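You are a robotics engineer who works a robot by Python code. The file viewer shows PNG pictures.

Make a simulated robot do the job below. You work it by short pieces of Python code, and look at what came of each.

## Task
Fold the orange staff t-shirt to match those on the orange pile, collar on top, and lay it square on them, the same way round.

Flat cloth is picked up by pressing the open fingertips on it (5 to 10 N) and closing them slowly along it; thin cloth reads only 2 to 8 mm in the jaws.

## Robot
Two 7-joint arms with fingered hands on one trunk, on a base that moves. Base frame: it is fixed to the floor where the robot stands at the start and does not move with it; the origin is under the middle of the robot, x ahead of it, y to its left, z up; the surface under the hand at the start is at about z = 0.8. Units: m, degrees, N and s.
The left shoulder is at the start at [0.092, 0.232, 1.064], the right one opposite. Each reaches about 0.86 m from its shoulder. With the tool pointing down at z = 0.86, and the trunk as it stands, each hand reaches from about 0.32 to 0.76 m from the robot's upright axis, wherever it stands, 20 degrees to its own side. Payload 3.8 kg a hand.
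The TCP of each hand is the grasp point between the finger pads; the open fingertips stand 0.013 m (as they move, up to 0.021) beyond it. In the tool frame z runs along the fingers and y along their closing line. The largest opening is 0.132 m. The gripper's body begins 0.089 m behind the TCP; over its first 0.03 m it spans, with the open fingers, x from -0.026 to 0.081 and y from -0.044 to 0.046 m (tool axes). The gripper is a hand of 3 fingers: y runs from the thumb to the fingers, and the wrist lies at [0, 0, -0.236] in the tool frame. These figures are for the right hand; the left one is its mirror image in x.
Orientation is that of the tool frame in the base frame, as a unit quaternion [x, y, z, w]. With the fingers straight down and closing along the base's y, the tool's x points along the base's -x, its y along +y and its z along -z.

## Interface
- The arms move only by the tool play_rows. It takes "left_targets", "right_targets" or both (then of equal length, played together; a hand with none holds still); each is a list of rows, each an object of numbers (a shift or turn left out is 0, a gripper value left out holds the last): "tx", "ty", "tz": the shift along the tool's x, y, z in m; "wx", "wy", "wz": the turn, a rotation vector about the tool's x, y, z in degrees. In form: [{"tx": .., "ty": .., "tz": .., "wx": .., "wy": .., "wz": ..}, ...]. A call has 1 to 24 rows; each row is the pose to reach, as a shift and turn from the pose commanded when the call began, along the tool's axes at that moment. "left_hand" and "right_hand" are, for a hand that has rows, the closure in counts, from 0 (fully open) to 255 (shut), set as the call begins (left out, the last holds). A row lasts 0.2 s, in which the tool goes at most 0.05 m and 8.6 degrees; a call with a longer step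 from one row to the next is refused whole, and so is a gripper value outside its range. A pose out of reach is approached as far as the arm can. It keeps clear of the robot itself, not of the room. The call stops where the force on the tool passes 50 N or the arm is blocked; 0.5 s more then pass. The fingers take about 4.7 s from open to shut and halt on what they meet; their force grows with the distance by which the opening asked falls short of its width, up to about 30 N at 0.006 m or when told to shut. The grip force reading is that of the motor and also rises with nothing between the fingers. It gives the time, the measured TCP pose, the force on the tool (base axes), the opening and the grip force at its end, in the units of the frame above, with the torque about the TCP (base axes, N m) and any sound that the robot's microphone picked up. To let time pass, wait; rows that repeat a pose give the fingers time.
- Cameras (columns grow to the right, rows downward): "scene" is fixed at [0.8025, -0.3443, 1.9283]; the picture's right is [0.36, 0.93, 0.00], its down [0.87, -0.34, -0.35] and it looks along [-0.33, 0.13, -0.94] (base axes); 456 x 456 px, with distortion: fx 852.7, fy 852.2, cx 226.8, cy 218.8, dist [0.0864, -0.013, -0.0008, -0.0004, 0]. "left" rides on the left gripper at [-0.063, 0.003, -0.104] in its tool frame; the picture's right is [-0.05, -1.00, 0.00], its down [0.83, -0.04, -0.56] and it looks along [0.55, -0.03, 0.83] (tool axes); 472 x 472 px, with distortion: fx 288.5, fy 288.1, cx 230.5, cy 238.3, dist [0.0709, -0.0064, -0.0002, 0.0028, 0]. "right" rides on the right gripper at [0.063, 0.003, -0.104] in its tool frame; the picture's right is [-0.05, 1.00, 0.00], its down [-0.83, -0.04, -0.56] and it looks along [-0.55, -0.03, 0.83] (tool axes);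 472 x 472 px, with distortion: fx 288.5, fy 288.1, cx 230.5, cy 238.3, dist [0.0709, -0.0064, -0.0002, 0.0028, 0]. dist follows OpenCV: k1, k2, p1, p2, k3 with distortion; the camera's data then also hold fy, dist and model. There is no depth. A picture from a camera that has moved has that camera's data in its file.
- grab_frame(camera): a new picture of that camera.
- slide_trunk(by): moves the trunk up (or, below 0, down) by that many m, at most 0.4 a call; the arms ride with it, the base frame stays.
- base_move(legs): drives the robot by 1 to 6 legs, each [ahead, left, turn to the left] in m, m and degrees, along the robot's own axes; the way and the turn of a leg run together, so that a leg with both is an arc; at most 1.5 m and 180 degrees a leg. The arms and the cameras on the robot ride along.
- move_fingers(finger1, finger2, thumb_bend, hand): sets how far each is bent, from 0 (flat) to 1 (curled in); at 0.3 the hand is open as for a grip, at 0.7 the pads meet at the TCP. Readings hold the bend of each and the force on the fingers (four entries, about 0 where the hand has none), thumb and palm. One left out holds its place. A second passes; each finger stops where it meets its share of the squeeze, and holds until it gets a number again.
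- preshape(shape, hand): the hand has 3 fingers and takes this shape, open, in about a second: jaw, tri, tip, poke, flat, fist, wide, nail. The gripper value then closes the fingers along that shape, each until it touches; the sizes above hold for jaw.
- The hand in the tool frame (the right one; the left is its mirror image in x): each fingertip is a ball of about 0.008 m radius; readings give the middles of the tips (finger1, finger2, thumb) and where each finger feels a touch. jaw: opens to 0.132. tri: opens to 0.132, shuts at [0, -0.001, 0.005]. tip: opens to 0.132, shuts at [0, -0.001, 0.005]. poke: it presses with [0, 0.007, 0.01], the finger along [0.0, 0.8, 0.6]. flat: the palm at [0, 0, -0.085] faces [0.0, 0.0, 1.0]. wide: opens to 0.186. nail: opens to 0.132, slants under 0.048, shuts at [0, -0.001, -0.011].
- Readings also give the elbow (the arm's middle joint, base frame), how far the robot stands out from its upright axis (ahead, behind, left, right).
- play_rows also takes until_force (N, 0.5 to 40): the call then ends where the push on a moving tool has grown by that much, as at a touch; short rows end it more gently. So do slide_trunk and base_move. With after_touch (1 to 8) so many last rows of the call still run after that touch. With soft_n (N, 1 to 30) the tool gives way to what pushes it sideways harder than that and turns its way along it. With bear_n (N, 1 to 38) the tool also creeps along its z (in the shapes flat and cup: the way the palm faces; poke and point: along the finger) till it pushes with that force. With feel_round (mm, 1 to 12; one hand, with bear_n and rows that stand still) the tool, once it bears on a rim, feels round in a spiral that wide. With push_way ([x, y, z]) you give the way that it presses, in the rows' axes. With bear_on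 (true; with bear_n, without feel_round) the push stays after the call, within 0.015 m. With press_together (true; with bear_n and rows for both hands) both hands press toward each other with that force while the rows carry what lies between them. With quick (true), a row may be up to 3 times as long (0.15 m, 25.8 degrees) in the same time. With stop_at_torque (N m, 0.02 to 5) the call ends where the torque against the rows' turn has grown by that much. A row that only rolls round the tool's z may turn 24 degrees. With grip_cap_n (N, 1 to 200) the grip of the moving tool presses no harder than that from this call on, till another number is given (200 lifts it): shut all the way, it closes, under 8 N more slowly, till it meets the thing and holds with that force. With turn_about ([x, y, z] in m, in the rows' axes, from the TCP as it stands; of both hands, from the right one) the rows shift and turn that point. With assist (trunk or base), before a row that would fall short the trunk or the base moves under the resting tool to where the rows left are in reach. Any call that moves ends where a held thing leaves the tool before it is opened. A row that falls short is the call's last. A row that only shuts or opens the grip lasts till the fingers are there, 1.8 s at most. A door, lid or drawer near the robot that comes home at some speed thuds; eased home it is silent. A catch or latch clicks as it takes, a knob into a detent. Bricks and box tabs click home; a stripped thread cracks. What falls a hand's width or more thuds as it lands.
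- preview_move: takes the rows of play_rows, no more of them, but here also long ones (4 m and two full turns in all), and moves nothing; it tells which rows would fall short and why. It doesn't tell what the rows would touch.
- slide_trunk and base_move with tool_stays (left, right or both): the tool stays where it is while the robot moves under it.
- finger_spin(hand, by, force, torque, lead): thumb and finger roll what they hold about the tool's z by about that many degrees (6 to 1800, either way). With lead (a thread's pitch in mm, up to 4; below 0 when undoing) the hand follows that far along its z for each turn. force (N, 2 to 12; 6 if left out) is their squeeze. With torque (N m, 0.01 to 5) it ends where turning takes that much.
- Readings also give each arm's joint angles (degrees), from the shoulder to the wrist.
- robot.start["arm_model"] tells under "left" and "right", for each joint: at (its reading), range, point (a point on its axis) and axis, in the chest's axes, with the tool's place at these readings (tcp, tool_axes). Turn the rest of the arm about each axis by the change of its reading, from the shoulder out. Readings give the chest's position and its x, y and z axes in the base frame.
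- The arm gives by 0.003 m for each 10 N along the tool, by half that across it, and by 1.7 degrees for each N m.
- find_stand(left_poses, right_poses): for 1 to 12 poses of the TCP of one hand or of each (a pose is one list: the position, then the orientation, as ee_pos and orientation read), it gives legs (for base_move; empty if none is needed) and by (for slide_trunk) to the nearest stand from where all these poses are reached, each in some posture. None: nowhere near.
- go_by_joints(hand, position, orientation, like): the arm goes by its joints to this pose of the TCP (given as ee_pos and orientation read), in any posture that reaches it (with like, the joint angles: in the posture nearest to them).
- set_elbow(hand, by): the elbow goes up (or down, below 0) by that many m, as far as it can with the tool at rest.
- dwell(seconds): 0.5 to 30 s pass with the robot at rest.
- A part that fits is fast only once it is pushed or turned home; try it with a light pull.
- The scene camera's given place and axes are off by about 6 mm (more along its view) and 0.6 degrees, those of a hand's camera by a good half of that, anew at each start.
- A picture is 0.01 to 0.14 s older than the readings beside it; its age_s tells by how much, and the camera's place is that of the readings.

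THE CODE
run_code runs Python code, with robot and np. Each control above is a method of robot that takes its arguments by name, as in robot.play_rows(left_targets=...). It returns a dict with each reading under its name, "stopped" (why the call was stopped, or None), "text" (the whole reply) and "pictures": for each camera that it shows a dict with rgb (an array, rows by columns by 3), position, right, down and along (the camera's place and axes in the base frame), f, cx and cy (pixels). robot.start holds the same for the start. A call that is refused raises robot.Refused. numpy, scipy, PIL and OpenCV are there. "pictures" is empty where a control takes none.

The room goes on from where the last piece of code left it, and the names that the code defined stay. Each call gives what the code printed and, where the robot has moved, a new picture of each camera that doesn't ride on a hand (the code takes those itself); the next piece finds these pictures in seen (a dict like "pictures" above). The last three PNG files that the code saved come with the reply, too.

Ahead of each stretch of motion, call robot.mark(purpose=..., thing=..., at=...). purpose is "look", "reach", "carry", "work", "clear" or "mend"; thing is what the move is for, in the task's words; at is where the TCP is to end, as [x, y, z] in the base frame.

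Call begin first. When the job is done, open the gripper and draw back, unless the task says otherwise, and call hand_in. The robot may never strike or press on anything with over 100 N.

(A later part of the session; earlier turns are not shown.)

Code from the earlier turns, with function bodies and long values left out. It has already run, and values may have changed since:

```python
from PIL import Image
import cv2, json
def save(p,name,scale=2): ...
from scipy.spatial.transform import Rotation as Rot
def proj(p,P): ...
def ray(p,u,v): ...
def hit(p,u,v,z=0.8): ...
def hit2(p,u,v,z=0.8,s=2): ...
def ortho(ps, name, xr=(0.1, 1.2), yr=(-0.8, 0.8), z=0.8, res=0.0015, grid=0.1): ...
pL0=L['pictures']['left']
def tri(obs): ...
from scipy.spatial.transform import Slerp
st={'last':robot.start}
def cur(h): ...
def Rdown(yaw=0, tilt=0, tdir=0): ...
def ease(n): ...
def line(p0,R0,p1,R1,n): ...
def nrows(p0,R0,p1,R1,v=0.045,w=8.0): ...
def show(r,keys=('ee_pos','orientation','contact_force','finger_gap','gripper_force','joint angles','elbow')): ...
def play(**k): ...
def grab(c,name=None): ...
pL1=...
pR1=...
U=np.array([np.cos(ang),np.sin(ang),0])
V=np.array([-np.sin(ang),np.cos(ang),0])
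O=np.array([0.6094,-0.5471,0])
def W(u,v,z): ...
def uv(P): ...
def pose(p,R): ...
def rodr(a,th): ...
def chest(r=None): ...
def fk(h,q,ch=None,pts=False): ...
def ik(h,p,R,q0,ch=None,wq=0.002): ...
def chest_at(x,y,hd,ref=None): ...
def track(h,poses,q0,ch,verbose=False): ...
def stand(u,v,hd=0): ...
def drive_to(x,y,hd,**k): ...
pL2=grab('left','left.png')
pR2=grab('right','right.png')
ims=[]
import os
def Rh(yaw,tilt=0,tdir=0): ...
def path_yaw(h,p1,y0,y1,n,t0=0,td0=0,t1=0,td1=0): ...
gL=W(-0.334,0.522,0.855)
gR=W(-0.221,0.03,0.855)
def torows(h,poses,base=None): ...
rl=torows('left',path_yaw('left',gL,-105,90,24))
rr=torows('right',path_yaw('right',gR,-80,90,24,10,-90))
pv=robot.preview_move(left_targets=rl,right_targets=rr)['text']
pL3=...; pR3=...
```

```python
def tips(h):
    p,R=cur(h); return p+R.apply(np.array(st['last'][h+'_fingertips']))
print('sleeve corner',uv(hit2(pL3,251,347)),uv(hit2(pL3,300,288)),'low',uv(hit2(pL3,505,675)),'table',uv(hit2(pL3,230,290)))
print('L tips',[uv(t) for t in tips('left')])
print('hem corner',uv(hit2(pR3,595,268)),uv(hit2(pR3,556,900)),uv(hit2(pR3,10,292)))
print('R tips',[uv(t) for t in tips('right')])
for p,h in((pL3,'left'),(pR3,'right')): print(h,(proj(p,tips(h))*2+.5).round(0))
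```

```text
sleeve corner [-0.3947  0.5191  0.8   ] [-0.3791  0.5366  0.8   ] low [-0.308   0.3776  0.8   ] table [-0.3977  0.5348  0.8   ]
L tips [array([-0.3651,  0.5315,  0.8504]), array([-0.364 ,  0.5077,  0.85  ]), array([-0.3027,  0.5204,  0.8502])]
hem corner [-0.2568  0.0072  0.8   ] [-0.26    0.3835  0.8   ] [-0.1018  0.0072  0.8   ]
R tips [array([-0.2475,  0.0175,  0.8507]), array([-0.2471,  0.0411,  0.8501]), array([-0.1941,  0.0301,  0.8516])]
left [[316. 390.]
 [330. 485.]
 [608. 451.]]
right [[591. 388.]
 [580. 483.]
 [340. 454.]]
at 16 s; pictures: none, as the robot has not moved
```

```python
gL=W(-0.335,0.516,0.803); gR=W(-0.224,0.03,0.803)
def lin(h,p1,R1,n):
    p0,R0=cur(h); sl=Slerp([0,1],Rot.concatenate([R0,R1])); return [(p0+(p1-p0)*k,sl(k)) for k in np.arange(1,n+1)/n]
robot.mark(purpose='reach',thing='orange staff t-shirt',at=W(-0.335,0.516,0.815).tolist())
r=play(left_targets=torows('left',lin('left',gL,Rh(90),10)),right_targets=torows('right',lin('right',gR,Rh(90),10)),until_force=3)
print(r['text'][:300]); print(r['left_finger forces'],r['right_finger forces'])
```

```text
t 18.0 stopped stopped in row 9 (left hand): the force on the tool changed by as much as was asked; the commanded pose now lies on the row's line, as far along as the tool got
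  left ee_pos=[0.3089, -0.0093, 0.8191] orientation=[-0.683, 0.731, 0.001, 0.0] contact_force=[0.4, 0.4, 1.9] finger_gap=0.0456 gripper_force=0.1 joint angles=[141.8, 85.1, -122.8, 114.0, -75.9, 65.3, 47.7] elbow=[0.1172, 0.1871, 1.1729]
  right ee_pos=[0.3887, -0.5026, 0.8183] orientation=[-0.683, 0.73, -0.001, 0.0] contact_force=[0.2, 0.0, -0.2] finger_gap=0.0366 gripper_force=0.2 joint angles=[119.9, 62.3, -91.0, 86.6, -78.9, 78.8, 49.2] elbow=[0.1623, -0.6912, 1.1061]
  base [-0.1828, -0.2729, -3.6] chest [-0.1362, -0.2764, 1.0478] trunk [-0.349, 0.133]
t: 18.0
left_ee_pos: [0.3089, -0.0093, 0.8191]
left_orientation: [-0.683, 0.731, 0.001, 0.0]
left_contact_force: [0.4, 0.4, 1.9]
left_wrist_torque: [-0.02, 0.02, 0.0]
left_finger_gap: 0.0456
left_gripper_force: 0.1
left_shape: jaw
left_bend: [0.57, 0.57, 0.56]
left_finger forces: [0.0, 0.1, 0.0, 0.0
[0.0, 0.1, 0.0, 0.0, 0.0, 0.0] [0.0, 0.0, 0.0, 0.0, 0.1, 0.0]
at 18 s; pictures: scene
```

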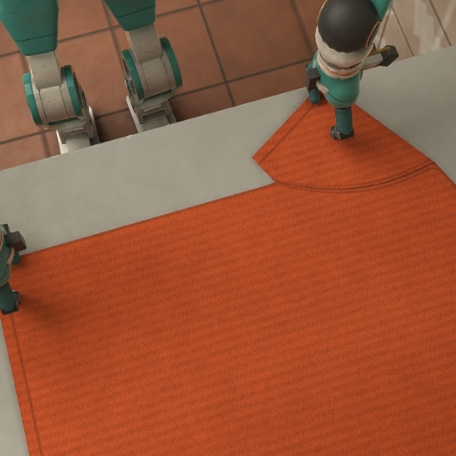

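```python
Z=[dict(tx=0.0)]
robot.mark(purpose='work',thing='orange staff t-shirt',at=cur('left')[0].tolist())
r=play(left_targets=Z*4,right_targets=Z*4,bear_n=7)
print(r['left_finger forces'],r['right_finger forces'],r['left_fingertips'],r['right_fingertips'])
if min(r['left_contact_force'][2],r['right_contact_force'][2])>4.5:
    r=play(left_targets=Z*9,right_targets=Z*9,bear_n=7,left_hand=255,right_hand=255)
    print(r['text'])
pL=grab('left','left.png'); pR=grab('right','right.png')
```

```text
t 19.2 stopped None
  left ee_pos=[0.3092, -0.0089, 0.8191] orientation=[-0.683, 0.731, 0.0, -0.001] contact_force=[-0.4, -0.5, 6.8] finger_gap=0.0441 gripper_force=0.1 joint angles=[141.6, 85.1, -122.7, 113.9, -75.9, 65.1, 47.5] elbow=[0.1172, 0.1871, 1.1729]
  right ee_pos=[0.3889, -0.5025, 0.815] orientation=[-0.683, 0.73, -0.001, 0.002] contact_force=[-0.5, -1.1, 8.0] finger_gap=0.0366 gripper_force=0.1 joint angles=[119.5, 62.1, -91.0, 86.5, -79.1, 78.4, 49.2] elbow=[0.1628, -0.691, 1.1041]
  base [-0.1828, -0.2729, -3.6] chest [-0.1368, -0.2764, 1.0479] trunk [-0.349, 0.133]
[0.0, 0.1, 0.0, 0.0, 0.0, 0.1] [0.0, 0.1, 0.0, 0.0, 0.1, 0.0] [[-0.0113, 0.0306, 0.0046], [0.0125, 0.0296, 0.005], [0.0004, -0.031, 0.0043]] [[0.0116, 0.0263, 0.0047], [-0.012, 0.0258, 0.0053], [-0.0008, -0.0271, 0.004]]
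t 23.9 stopped None
  left ee_pos=[0.3097, -0.0087, 0.8186] orientation=[-0.683, 0.731, -0.001, 0.001] contact_force=[0.7, -1.5, 6.0] finger_gap=0.0 gripper_force=29.9 joint angles=[141.5, 85.2, -122.6, 114.0, -76.2, 65.1, 47.7] elbow=[0.117, 0.188, 1.173]
  right ee_pos=[0.3891, -0.5015, 0.8151] orientation=[-0.683, 0.73, -0.002, 0.003] contact_force=[0.2, 0.8, 7.3] finger_gap=0.0 gripper_force=29.4 joint angles=[119.5, 62.2, -90.9, 86.8, -79.3, 78.3, 49.4] elbow=[0.1622, -0.691, 1.1041]
  base [-0.1828, -0.2729, -3.6] chest [-0.1366, -0.2763, 1.0478] trunk [-0.349, 0.133]
t: 23.9
left_ee_pos: [0.3097, -0.0087, 0.8186]
left_orientation: [-0.683, 0.731, -0.001, 0.001]
left_contact_force: [0.7, -1.5, 6.0]
left_mean force: [0.28, -0.44, 6.66]
left_wrist_torque: [-0.01, -0.01, 0.01]
left_finger_gap: 0.0
left_gripper_force: 29.9
left_shape: jaw
left_bend: [0.71, 0.71, 0.7]
left_finger forces: [0.0, 0.1, 0.1, 0.0, 0.1, 0.0]
left_fingertips: [[-0.0115, 0.0065, 0.0053], [0.0121, 0.0052, 0.0042], [-0.0002, -0.0069, 0.0034]]
left_joint angles: [141.5, 85.2, -122.6, 114.0, -76.2, 65.1, 47.7]
left_elbow: [0.117, 0.188, 1.173]
right_ee_pos: [0.3891, -0.5015, 0.8151]
right_orientation: [-0.683, 0.73, -0.002, 0.003]
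right_contact_force: [0.2, 0.8, 7.3]
right_mean force: [0.15, 0.88, 6.45]
right_wrist_torque: [-0.04, -0.03, 0.0]
right_finger_gap: 0.0
right_gripper_force: 29.4
right_shape: jaw
right_bend: [0.72, 0.72, 0.69]
right_finger forces: [0.1, 0.0, 0.1, 0.0, 0.0, 0.0]
right_fingertips: [[0.0116, 0.0036, 0.0053], [-0.0118, 0.0037, 0.0052], [-0.0001, -0.0097, 0.0041]]
right_joint angles: [119.5, 62.2, -90.9, 86.8, -79.3, 78.3, 49.4]
right_elbow: [0.1622, -0.691, 1.1041]
left joints allow a turn about the tool's z of: [220.0, -130.0]
right joints allow a turn about the tool's z of: [120.0, -220.0]
trunk travel left (down, up): [-0.349, 0.133]
robot x, y, heading: [-0.1828, -0.2729, -3.6]
stands out: [0.64, 0.28, 0.56, 0.47]
chest position: [-0.1366, -0.2763, 1.0478]
chest axes: [[0.8717, -0.0537, -0.487], [0.0615, 0.9981, 0.0001], [0.4861, -0.03, 0.8734]]
at 24 s; pictures: scene, left.png, right.png
```

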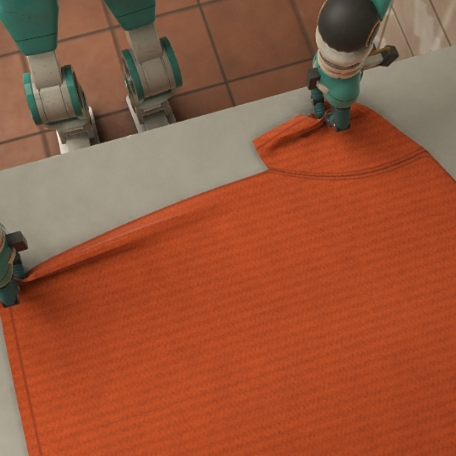

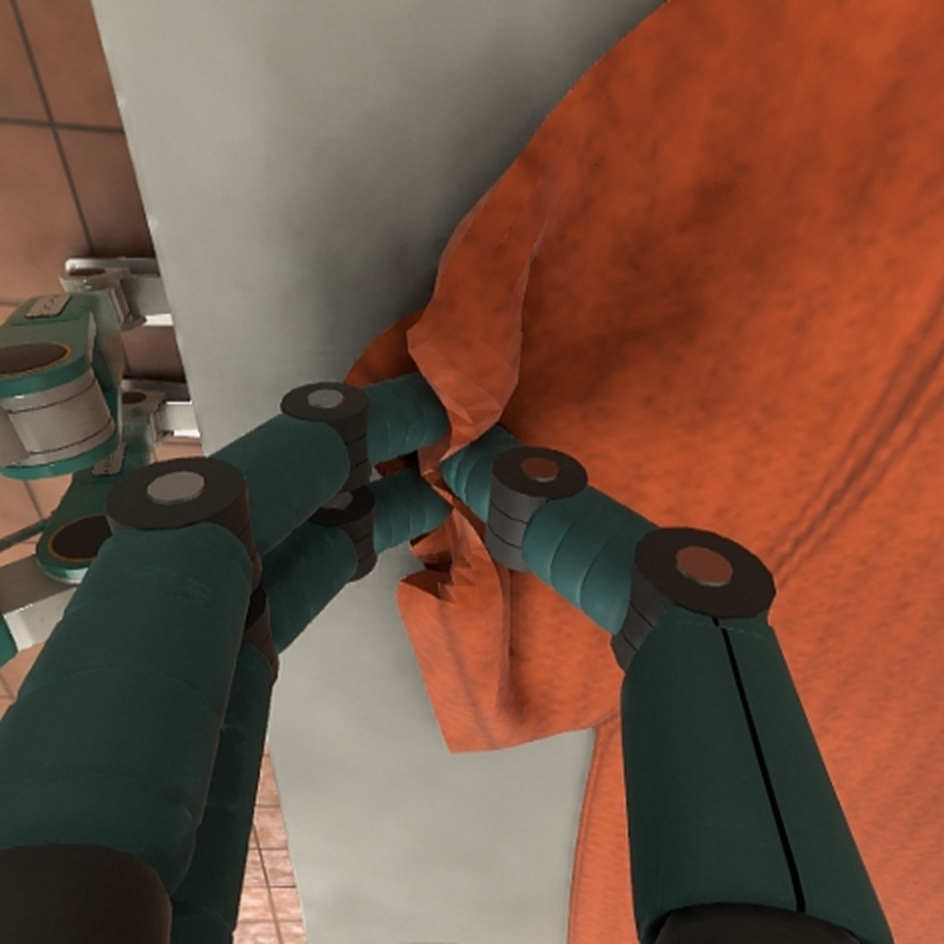

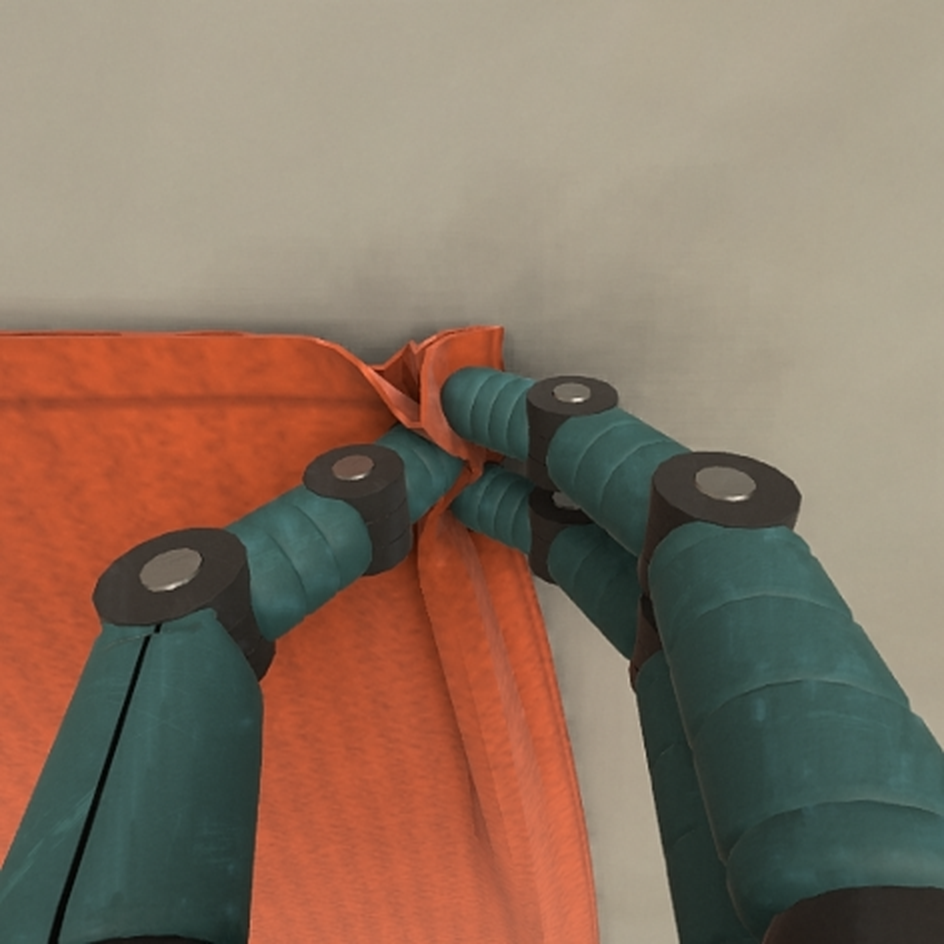

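```python
def spline_path(h,way,n):
    # way: list of (u,v,z,yaw,tilt,tdir) ; starts at the present pose
    from scipy.interpolate import PchipInterpolator as PI
    p0,R0=cur(h); P=np.array([p0]+[W(*w[:3]) for w in way]); Rs=Rot.concatenate([R0]+[Rh(*w[3:]) for w in way])
    d=np.linalg.norm(np.diff(P,axis=0),axis=1)+0.002*np.degrees((Rs[:-1].inv()*Rs[1:]).magnitude()); s=np.r_[0,np.cumsum(d)]; s/=s[-1]
    f=PI(s,P); sl=Slerp(s,Rs); return [(f(k),sl(k)) for k in np.clip(ease(n),0,1)]
def both(pl,pr,purpose,thing='orange staff t-shirt',go=True,**k):
    a={}
    if pl: a['left_targets']=torows('left',pl)
    if pr: a['right_targets']=torows('right',pr)
    pv=robot.preview_move(**a)['text']
    if not pv.startswith('every') or not go: print(pv); return None
    robot.mark(purpose=purpose,thing=thing,at=[float(x) for x in (pl or pr)[-1][0]])
    return play(**a,**k)
def looks():
    global pL,pR,pS
    pL=grab('left','left.png'); pR=grab('right','right.png'); pS=grab('scene')
print(uv(cur('left')[0]),uv(cur('right')[0]))
r=both(spline_path('left',[(-0.36,0.517,0.832,90,-1),(-0.481,0.517,0.835,90,-6)],12),spline_path('right',[(-0.25,0.031,0.828,90),(-0.3765,0.031,0.83,90)],12),'work')
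looks()
ortho([pS],'o.png',xr=(0.1,0.9),yr=(-0.7,0.3),z=0.805,res=0.001);
```

```text
[-0.3347  0.5174  0.8186] [-0.2228  0.0309  0.8151]
t 26.6 stopped None
  left ee_pos=[0.1637, 0.001, 0.8322] orientation=[-0.681, 0.73, 0.038, -0.037] contact_force=[0.6, -0.6, 0.0] finger_gap=0.0 gripper_force=30.2 joint angles=[143.2, 103.5, -118.6, 139.8, -78.8, 76.3, 58.3] elbow=[0.036, 0.2431, 1.15]
  right ee_pos=[0.2359, -0.4913, 0.8271] orientation=[-0.683, 0.73, 0.001, -0.004] contact_force=[0.2, 0.5, -0.2] finger_gap=0.0 gripper_force=30.0 joint angles=[122.1, 77.4, -91.0, 124.5, -82.0, 77.0, 72.3] elbow=[0.1042, -0.75, 1.129]
  base [-0.1828, -0.2729, -3.6] chest [-0.1359, -0.2762, 1.0473] trunk [-0.349, 0.133]
at 27 s; pictures: scene, left.png, right.png, o.png
```

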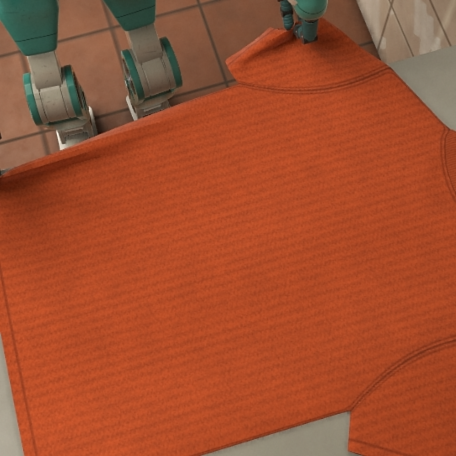

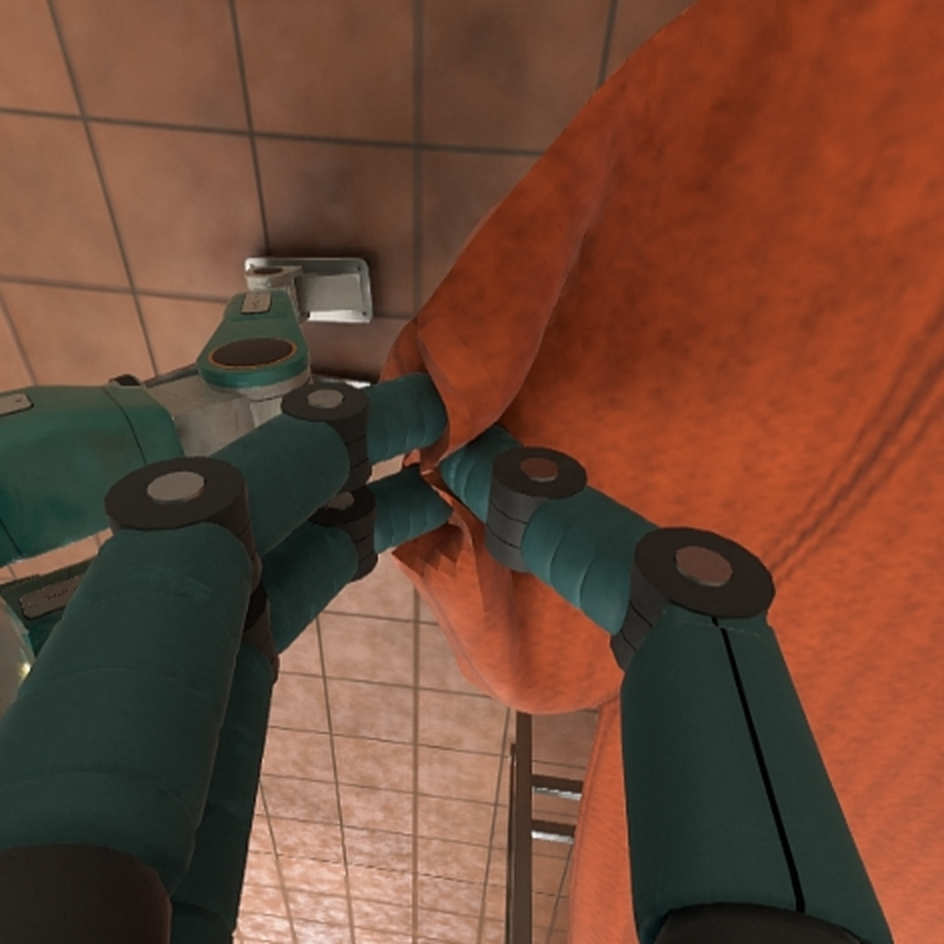

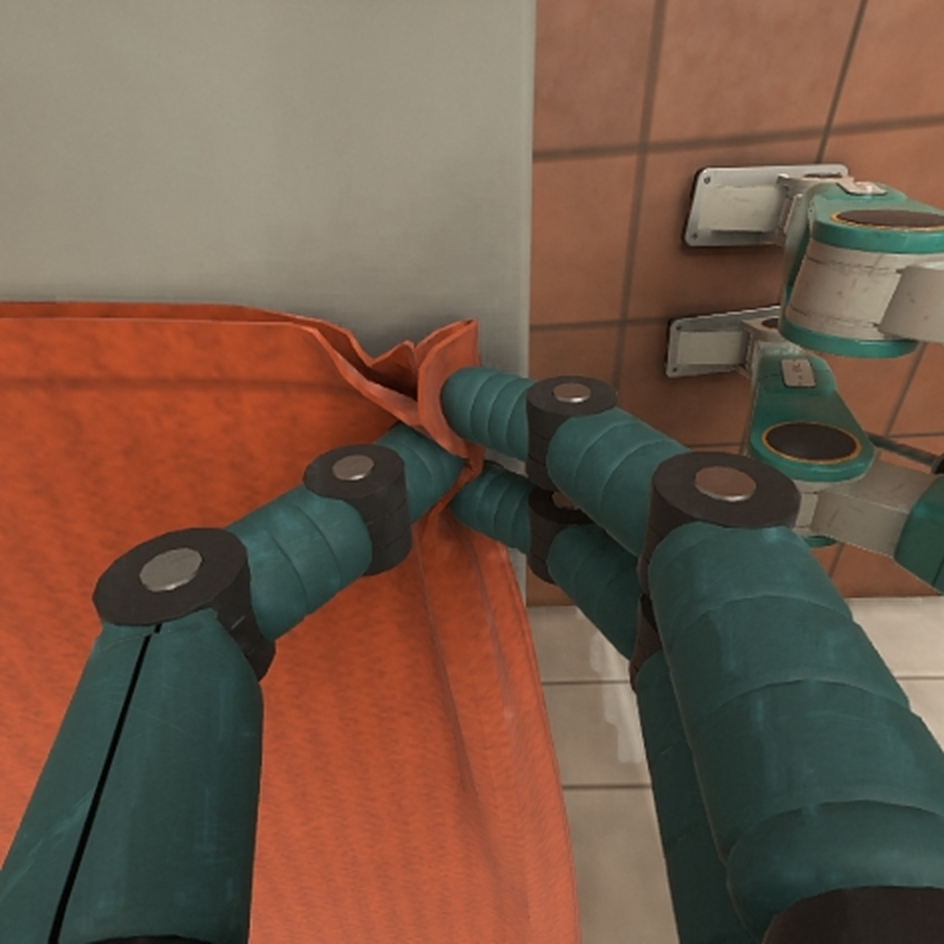

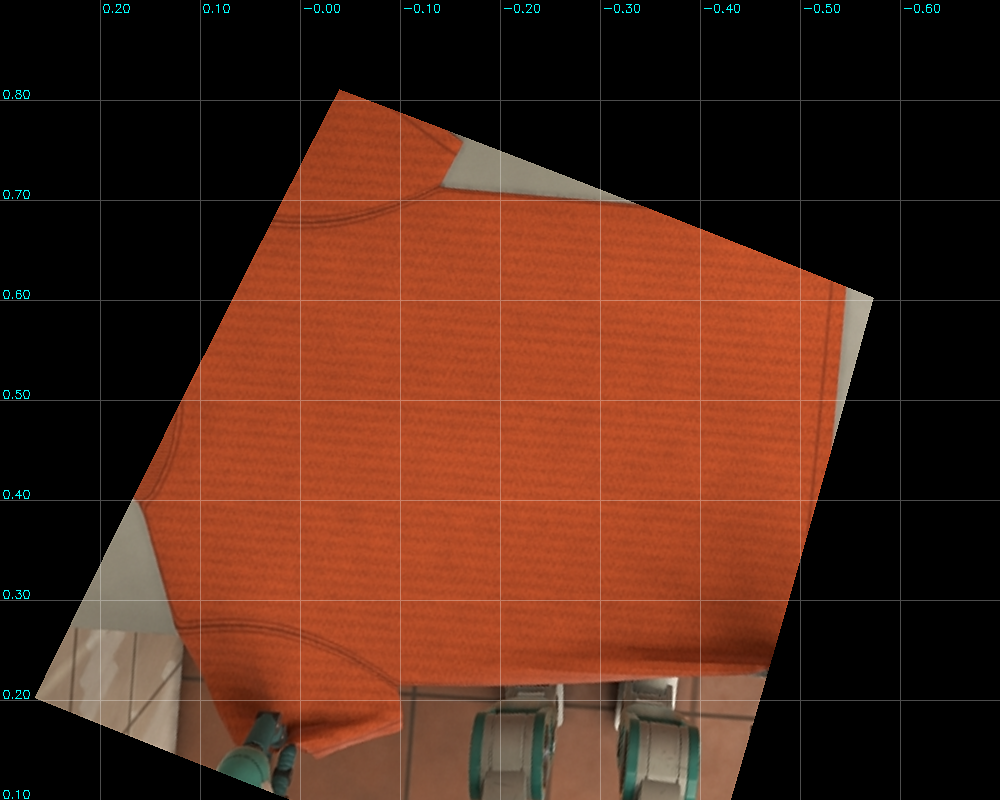

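```python
print('far armpit',uv(hit(pS,349.5,412,0.804)),uv(hit(pS,206,454,0.804)),'collar',uv(hit(pS,443,126,0.804)), 'table edge',uv(hit(pS,400,62,0.8)))
pl=spline_path('left',[(-0.44,0.517,0.905,90,-5),(-0.37,0.517,0.948,90,-5),(-0.30,0.517,0.955,90,-6),(-0.22,0.517,0.915,90,-8),(-0.162,0.517,0.838,90,-10)],20)
pr=spline_path('right',[(-0.36,0.031,0.85,90,-7),(-0.328,0.031,0.862,90,-18),(-0.298,0.031,0.853,90,-29),(-0.282,0.031,0.835,90,-35)],20)
r=both(pl,pr,'work')
looks()
def orthoUV(ps,name,ur=(-0.45,0.3),vr=(-0.1,0.8),z=0.806,res=0.001,grid=0.05):
    us=np.arange(ur[1],ur[0],-res); vs=np.arange(vr[1],vr[0],-res)
    A,B=np.meshgrid(us,vs,indexing='ij'); P=O+A[...,None]*U+B[...,None]*V; P[...,2]=z
    out=np.zeros(A.shape+(3,),np.uint8)
    for p in ps:
        q=proj(p,P); h,w=p['rgb'].shape[:2]
        ok=np.isfinite(q).all(-1)&(q[...,0]>=0)&(q[...,0]<w-1)&(q[...,1]>=0)&(q[...,1]<h-1)
        q=np.nan_to_num(q,nan=-1).astype(np.float32)
        out[ok]=cv2.remap(np.ascontiguousarray(p['rgb']),q[...,0],q[...,1],cv2.INTER_CUBIC)[ok]
    ov=out.copy()
    for x in np.arange(np.ceil(ur[0]/grid)*grid,ur[1],grid):
        k=int(round((ur[1]-x)/res)); cv2.line(ov,(0,k),(out.shape[1],k),(255,255,255),1)
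        for im in(ov,out): cv2.putText(im,'%.2f'%x,(2,k-2),0,0.4,(0,255,255),1)
    for y in np.arange(np.ceil(vr[0]/grid)*grid,vr[1],grid):
        k=int(round((vr[1]-y)/res)); cv2.line(ov,(k,0),(k,out.shape[0]),(255,255,255),1)
        for im in(ov,out): cv2.putText(im,'%.2f'%y,(k+2,12),0,0.4,(0,255,255),1)
    out=cv2.addWeighted(ov,0.22,out,0.78,0)
    if name: Image.fromarray(out).save(name)
    return out
orthoUV([pS],'o.png');
```

```text
far armpit [0.079  0.4129 0.804 ] [0.0734 0.2208 0.804 ] collar [-0.266   0.6861  0.804 ] table edge [-0.3867  0.6673  0.8   ]
t 31.4 stopped None
  left ee_pos=[0.4818, -0.0201, 0.8377] orientation=[-0.682, 0.726, 0.064, -0.058] contact_force=[-0.1, -0.2, 0.1] finger_gap=0.0 gripper_force=30.5 joint angles=[124.1, 51.5, -106.9, 43.6, -59.8, 90.1, 13.9] elbow=[0.2331, 0.0421, 1.1069]
  right ee_pos=[0.3298, -0.4986, 0.8352] orientation=[-0.651, 0.697, 0.223, -0.204] contact_force=[1.7, -0.7, -0.5] finger_gap=0.0 gripper_force=29.5 joint angles=[117.0, 49.1, -90.7, 58.7, -57.4, 108.8, 35.7] elbow=[0.1969, -0.6319, 1.0752]
  base [-0.1828, -0.2729, -3.6] chest [-0.1361, -0.2761, 1.0475] trunk [-0.349, 0.133]
at 32 s; pictures: scene, left.png, right.png, o.png
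```

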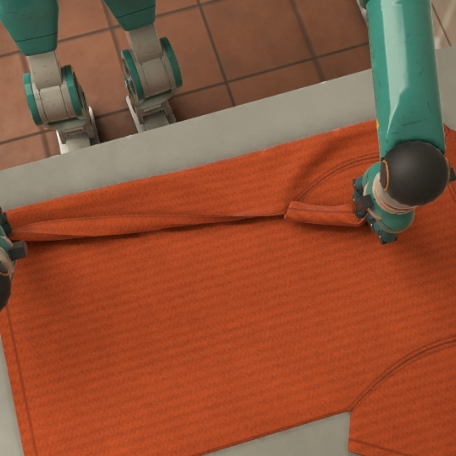

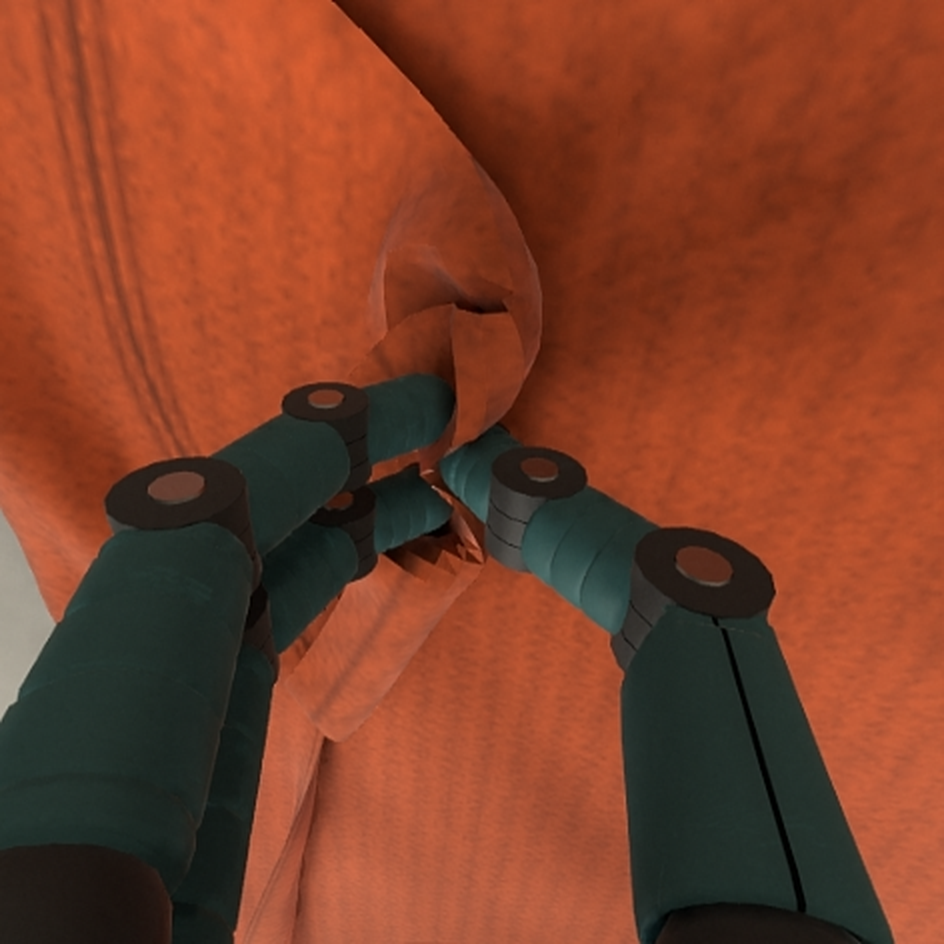

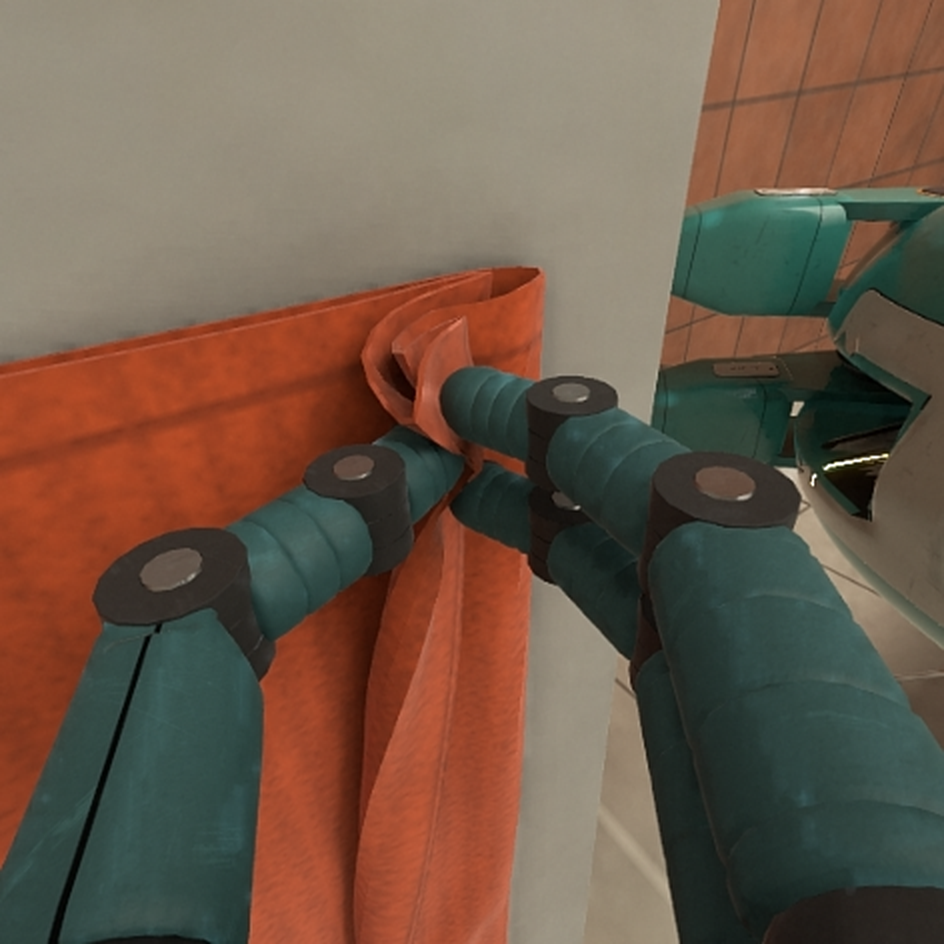

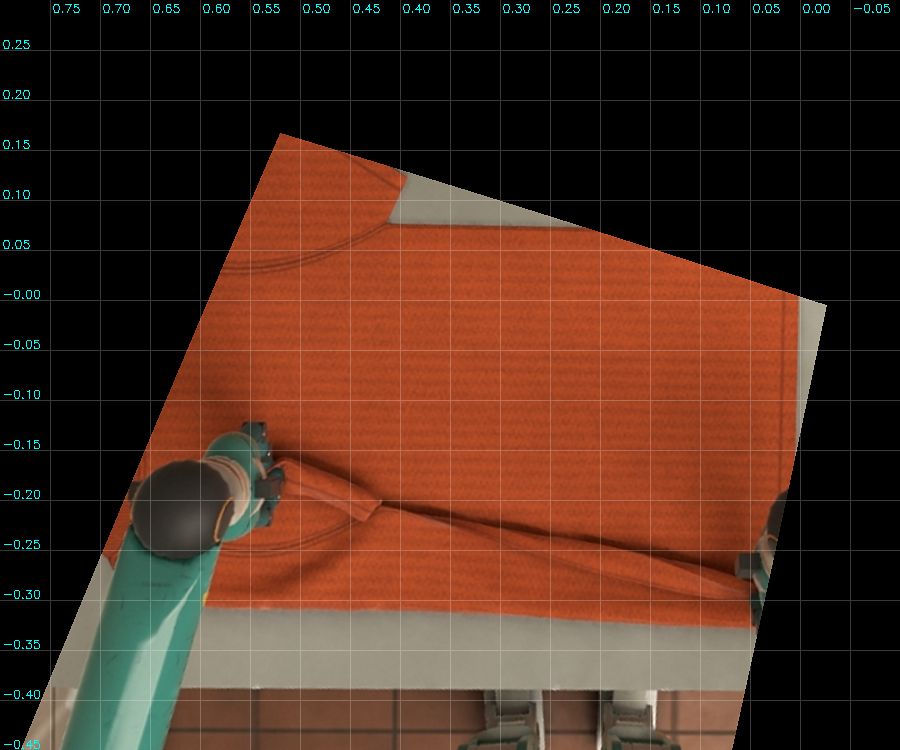

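```python
def hold(h,n): return [cur(h)]*n
pl=hold('left',3)+spline_path('left',[(-0.13,0.513,0.838,90,-5),(-0.095,0.508,0.85,90,2),(-0.09,0.505,0.92,90,4)],12)
pr=hold('right',3)+spline_path('right',[(-0.25,0.031,0.842,90,-35),(-0.21,0.031,0.85,90,-25),(-0.17,0.031,0.92,90,0)],12)
r=both(pl,pr,'clear',left_hand=168,right_hand=178)
looks(); orthoUV([pS],'o.png');
```

```text
t 35.7 stopped None
  left ee_pos=[0.5531, -0.0376, 0.9198] orientation=[-0.682, 0.731, -0.024, 0.021] contact_force=[-0.2, 0.1, 0.2] finger_gap=0.0471 gripper_force=0.0 joint angles=[128.4, 41.6, -104.2, 20.4, -62.6, 90.5, 4.5] elbow=[0.242, -0.0182, 1.1199]
  right ee_pos=[0.4419, -0.5041, 0.9202] orientation=[-0.684, 0.73, -0.002, -0.001] contact_force=[0.4, 0.1, -0.1] finger_gap=0.0408 gripper_force=0.1 joint angles=[130.1, 55.0, -91.8, 65.3, -71.8, 90.1, 37.3] elbow=[0.1781, -0.6441, 1.147]
  base [-0.1828, -0.2729, -3.6] chest [-0.136, -0.2761, 1.0477] trunk [-0.349, 0.133]
at 36 s; pictures: scene, left.png, right.png, o.png
```

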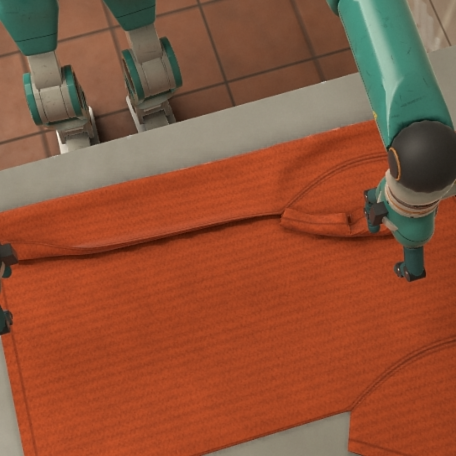

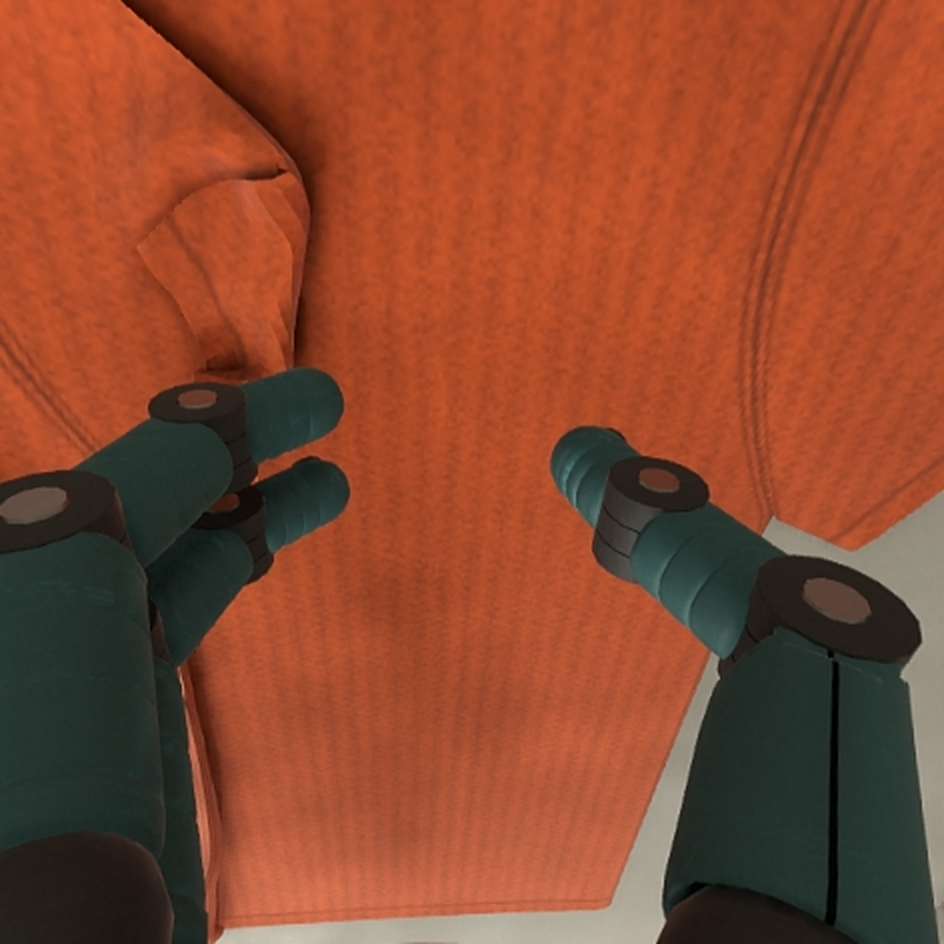

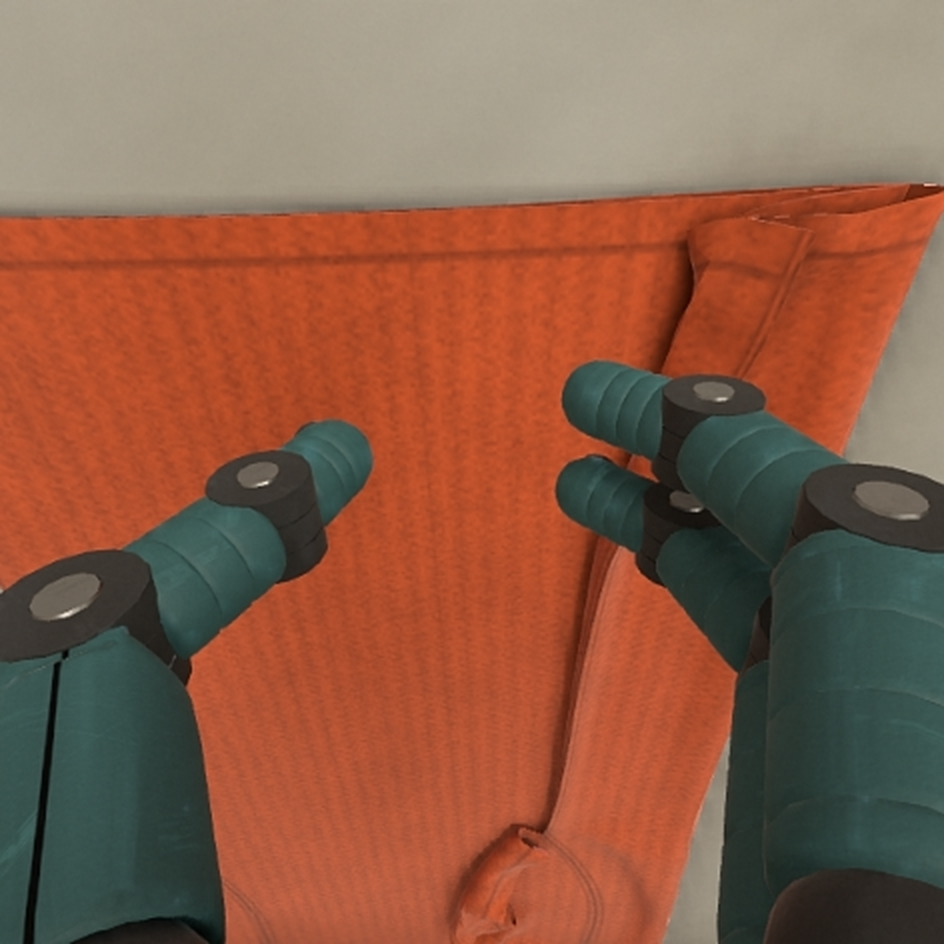

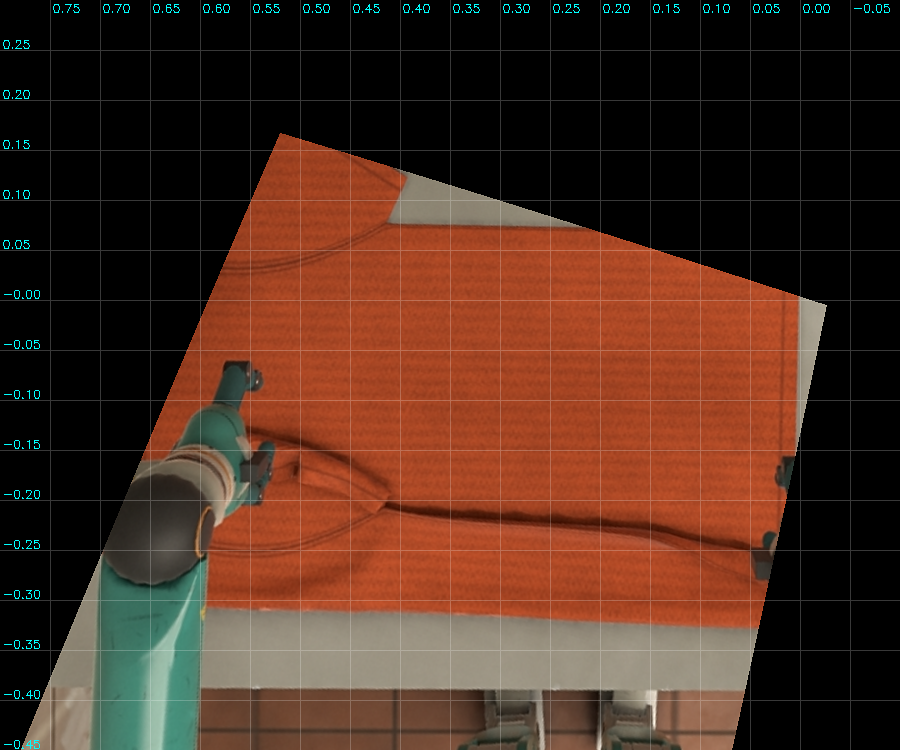

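```python
def crop(p,box,s,name=None):
    im=Image.fromarray(p['rgb']).crop(box); im=im.resize((im.width*s,im.height*s),Image.BICUBIC)
    if name: im.save(name)
    return im
crop(pS,(250,150,410,280),6,'z.png'); crop(pR,(200,370,360,472),6,'z2.png')
print('far armpit',uv(hit2(pL,773,516,0.806)),'sleeve low',uv(hit2(pL,850,551,0.806)),'far hem',uv(hit2(pL,611,908,0.806)),'near hem',uv(hit2(pL,222,927,.81)))
print('hem fold',uv(hit2(pR,940,188,0.806)),uv(hit2(pR,700,840,0.806)),'hem',uv(hit2(pR,10,217,0.804)),'lip',uv(hit2(pR,812,230,0.815)),uv(hit2(pR,690,230,0.812)))
print('sleeve lip',uv(hit2(pL,138,247,0.82)),uv(hit2(pL,308,200,0.815)))
o1=orthoUV([pL],None,ur=(-0.35,0.25),vr=(0.3,0.75),z=0.808); o2=orthoUV([pR],None,ur=(-0.35,0.25),vr=(-0.05,0.6),z=0.808)
Image.fromarray(np.hstack([o1,o2])).save('o.png')
```

```text
far armpit [0.0739 0.4006 0.806 ] sleeve low [0.1209 0.3784 0.806 ] far hem [ 0.075  -0.0355  0.806 ] near hem [-0.2531 -0.0151  0.81  ]
hem fold [-0.3259  0.0078  0.806 ] [-0.3216  0.4377  0.806 ] hem [-1.60e-02  4.00e-04  8.04e-01] lip [-0.2851  0.0153  0.815 ] [-0.247  0.013  0.812]
sleeve lip [-0.1873  0.5195  0.82  ] [-0.1341  0.5351  0.815 ]
at 36 s; pictures: z.png, z2.png, o.png
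```

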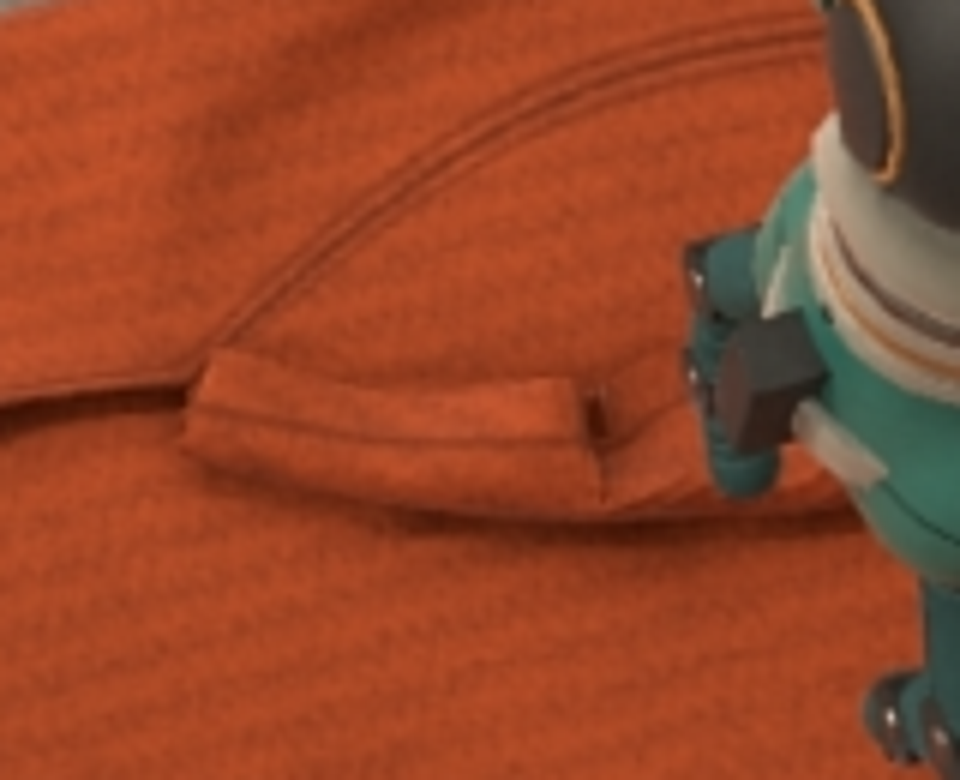

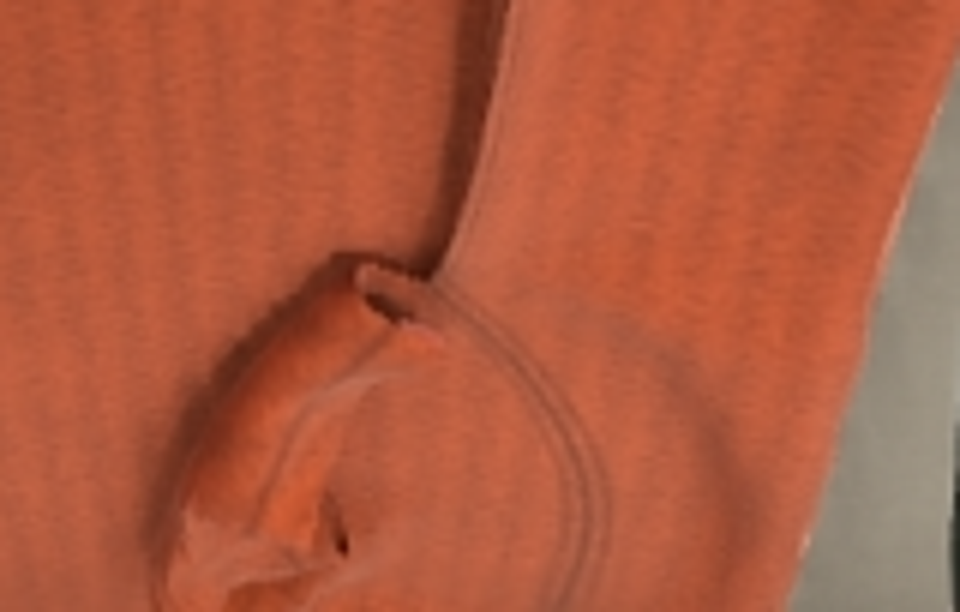

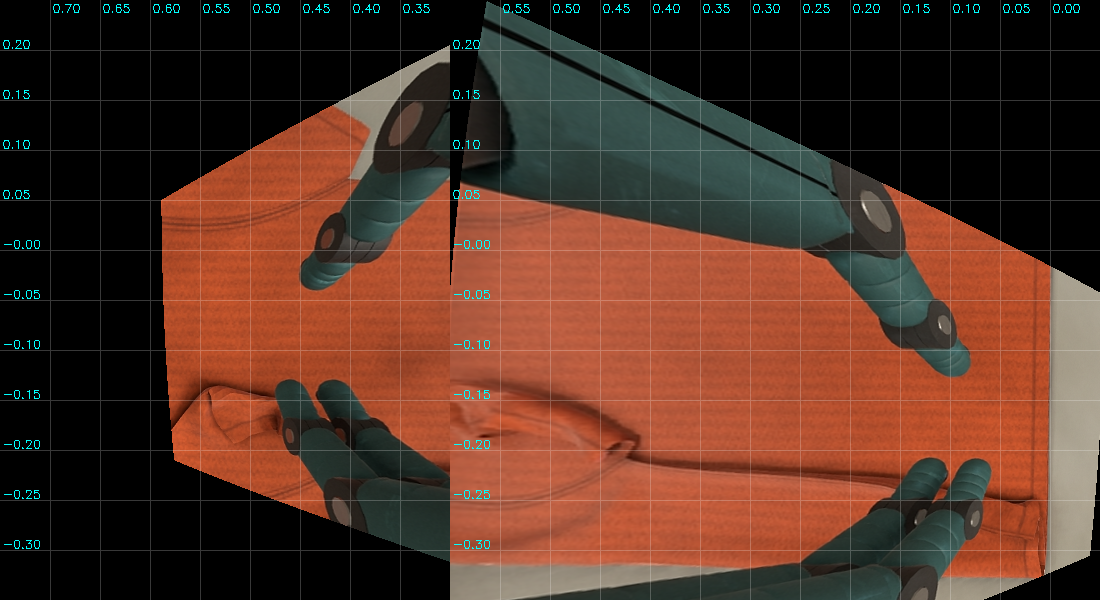

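```python
def tcp_for(tip_uvz,off,yaw,tilt,tdir=0):
    R=Rh(yaw,tilt,tdir); P=W(*tip_uvz)-R.apply(off); a=uv(P); return (a[0],a[1],a[2],yaw,tilt,tdir)
oL=[0,0.031,0.005]; oR=[0,0.028,0.005]
pl=spline_path('left',[tcp_for((-0.20,0.505,0.87),oL,90,16),tcp_for((-0.222,0.505,0.84),oL,90,22),tcp_for((-0.215,0.505,0.822),oL,90,22)],9)
pr=spline_path('right',[tcp_for((-0.285,0.04,0.87),oR,90,16),tcp_for((-0.305,0.04,0.838),oR,90,22),tcp_for((-0.302,0.04,0.817),oR,90,22)],9)
r=both(pl,pr,'mend')
print([uv(t) for t in tips('left')],[uv(t) for t in tips('right')])
looks()
```

```text
t 37.8 stopped None
  left ee_pos=[0.4556, -0.0308, 0.8373] orientation=[-0.672, 0.715, -0.14, 0.129] contact_force=[-0.6, 0.5, 0.3] finger_gap=0.0471 gripper_force=0.0 joint angles=[135.3, 77.0, -115.8, 100.3, -90.7, 52.1, 52.2] elbow=[0.1541, 0.157, 1.163]
  right ee_pos=[0.3346, -0.4885, 0.8317] orientation=[-0.67, 0.718, -0.139, 0.13] contact_force=[-2.0, 0.9, 0.7] finger_gap=0.0408 gripper_force=0.0 joint angles=[125.5, 74.6, -97.4, 122.3, -105.2, 67.3, 80.4] elbow=[0.1148, -0.737, 1.137]
  base [-0.1828, -0.2729, -3.6] chest [-0.1361, -0.2762, 1.0477] trunk [-0.349, 0.133]
[array([-0.2148,  0.5174,  0.8208]), array([-0.2146,  0.4932,  0.8212]), array([-0.157 ,  0.5046,  0.8455])] [array([-0.3023,  0.0282,  0.817 ]), array([-0.3015,  0.0526,  0.8166]), array([-0.2495,  0.0406,  0.8386])]
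at 38 s; pictures: scene, left.png, right.png
```

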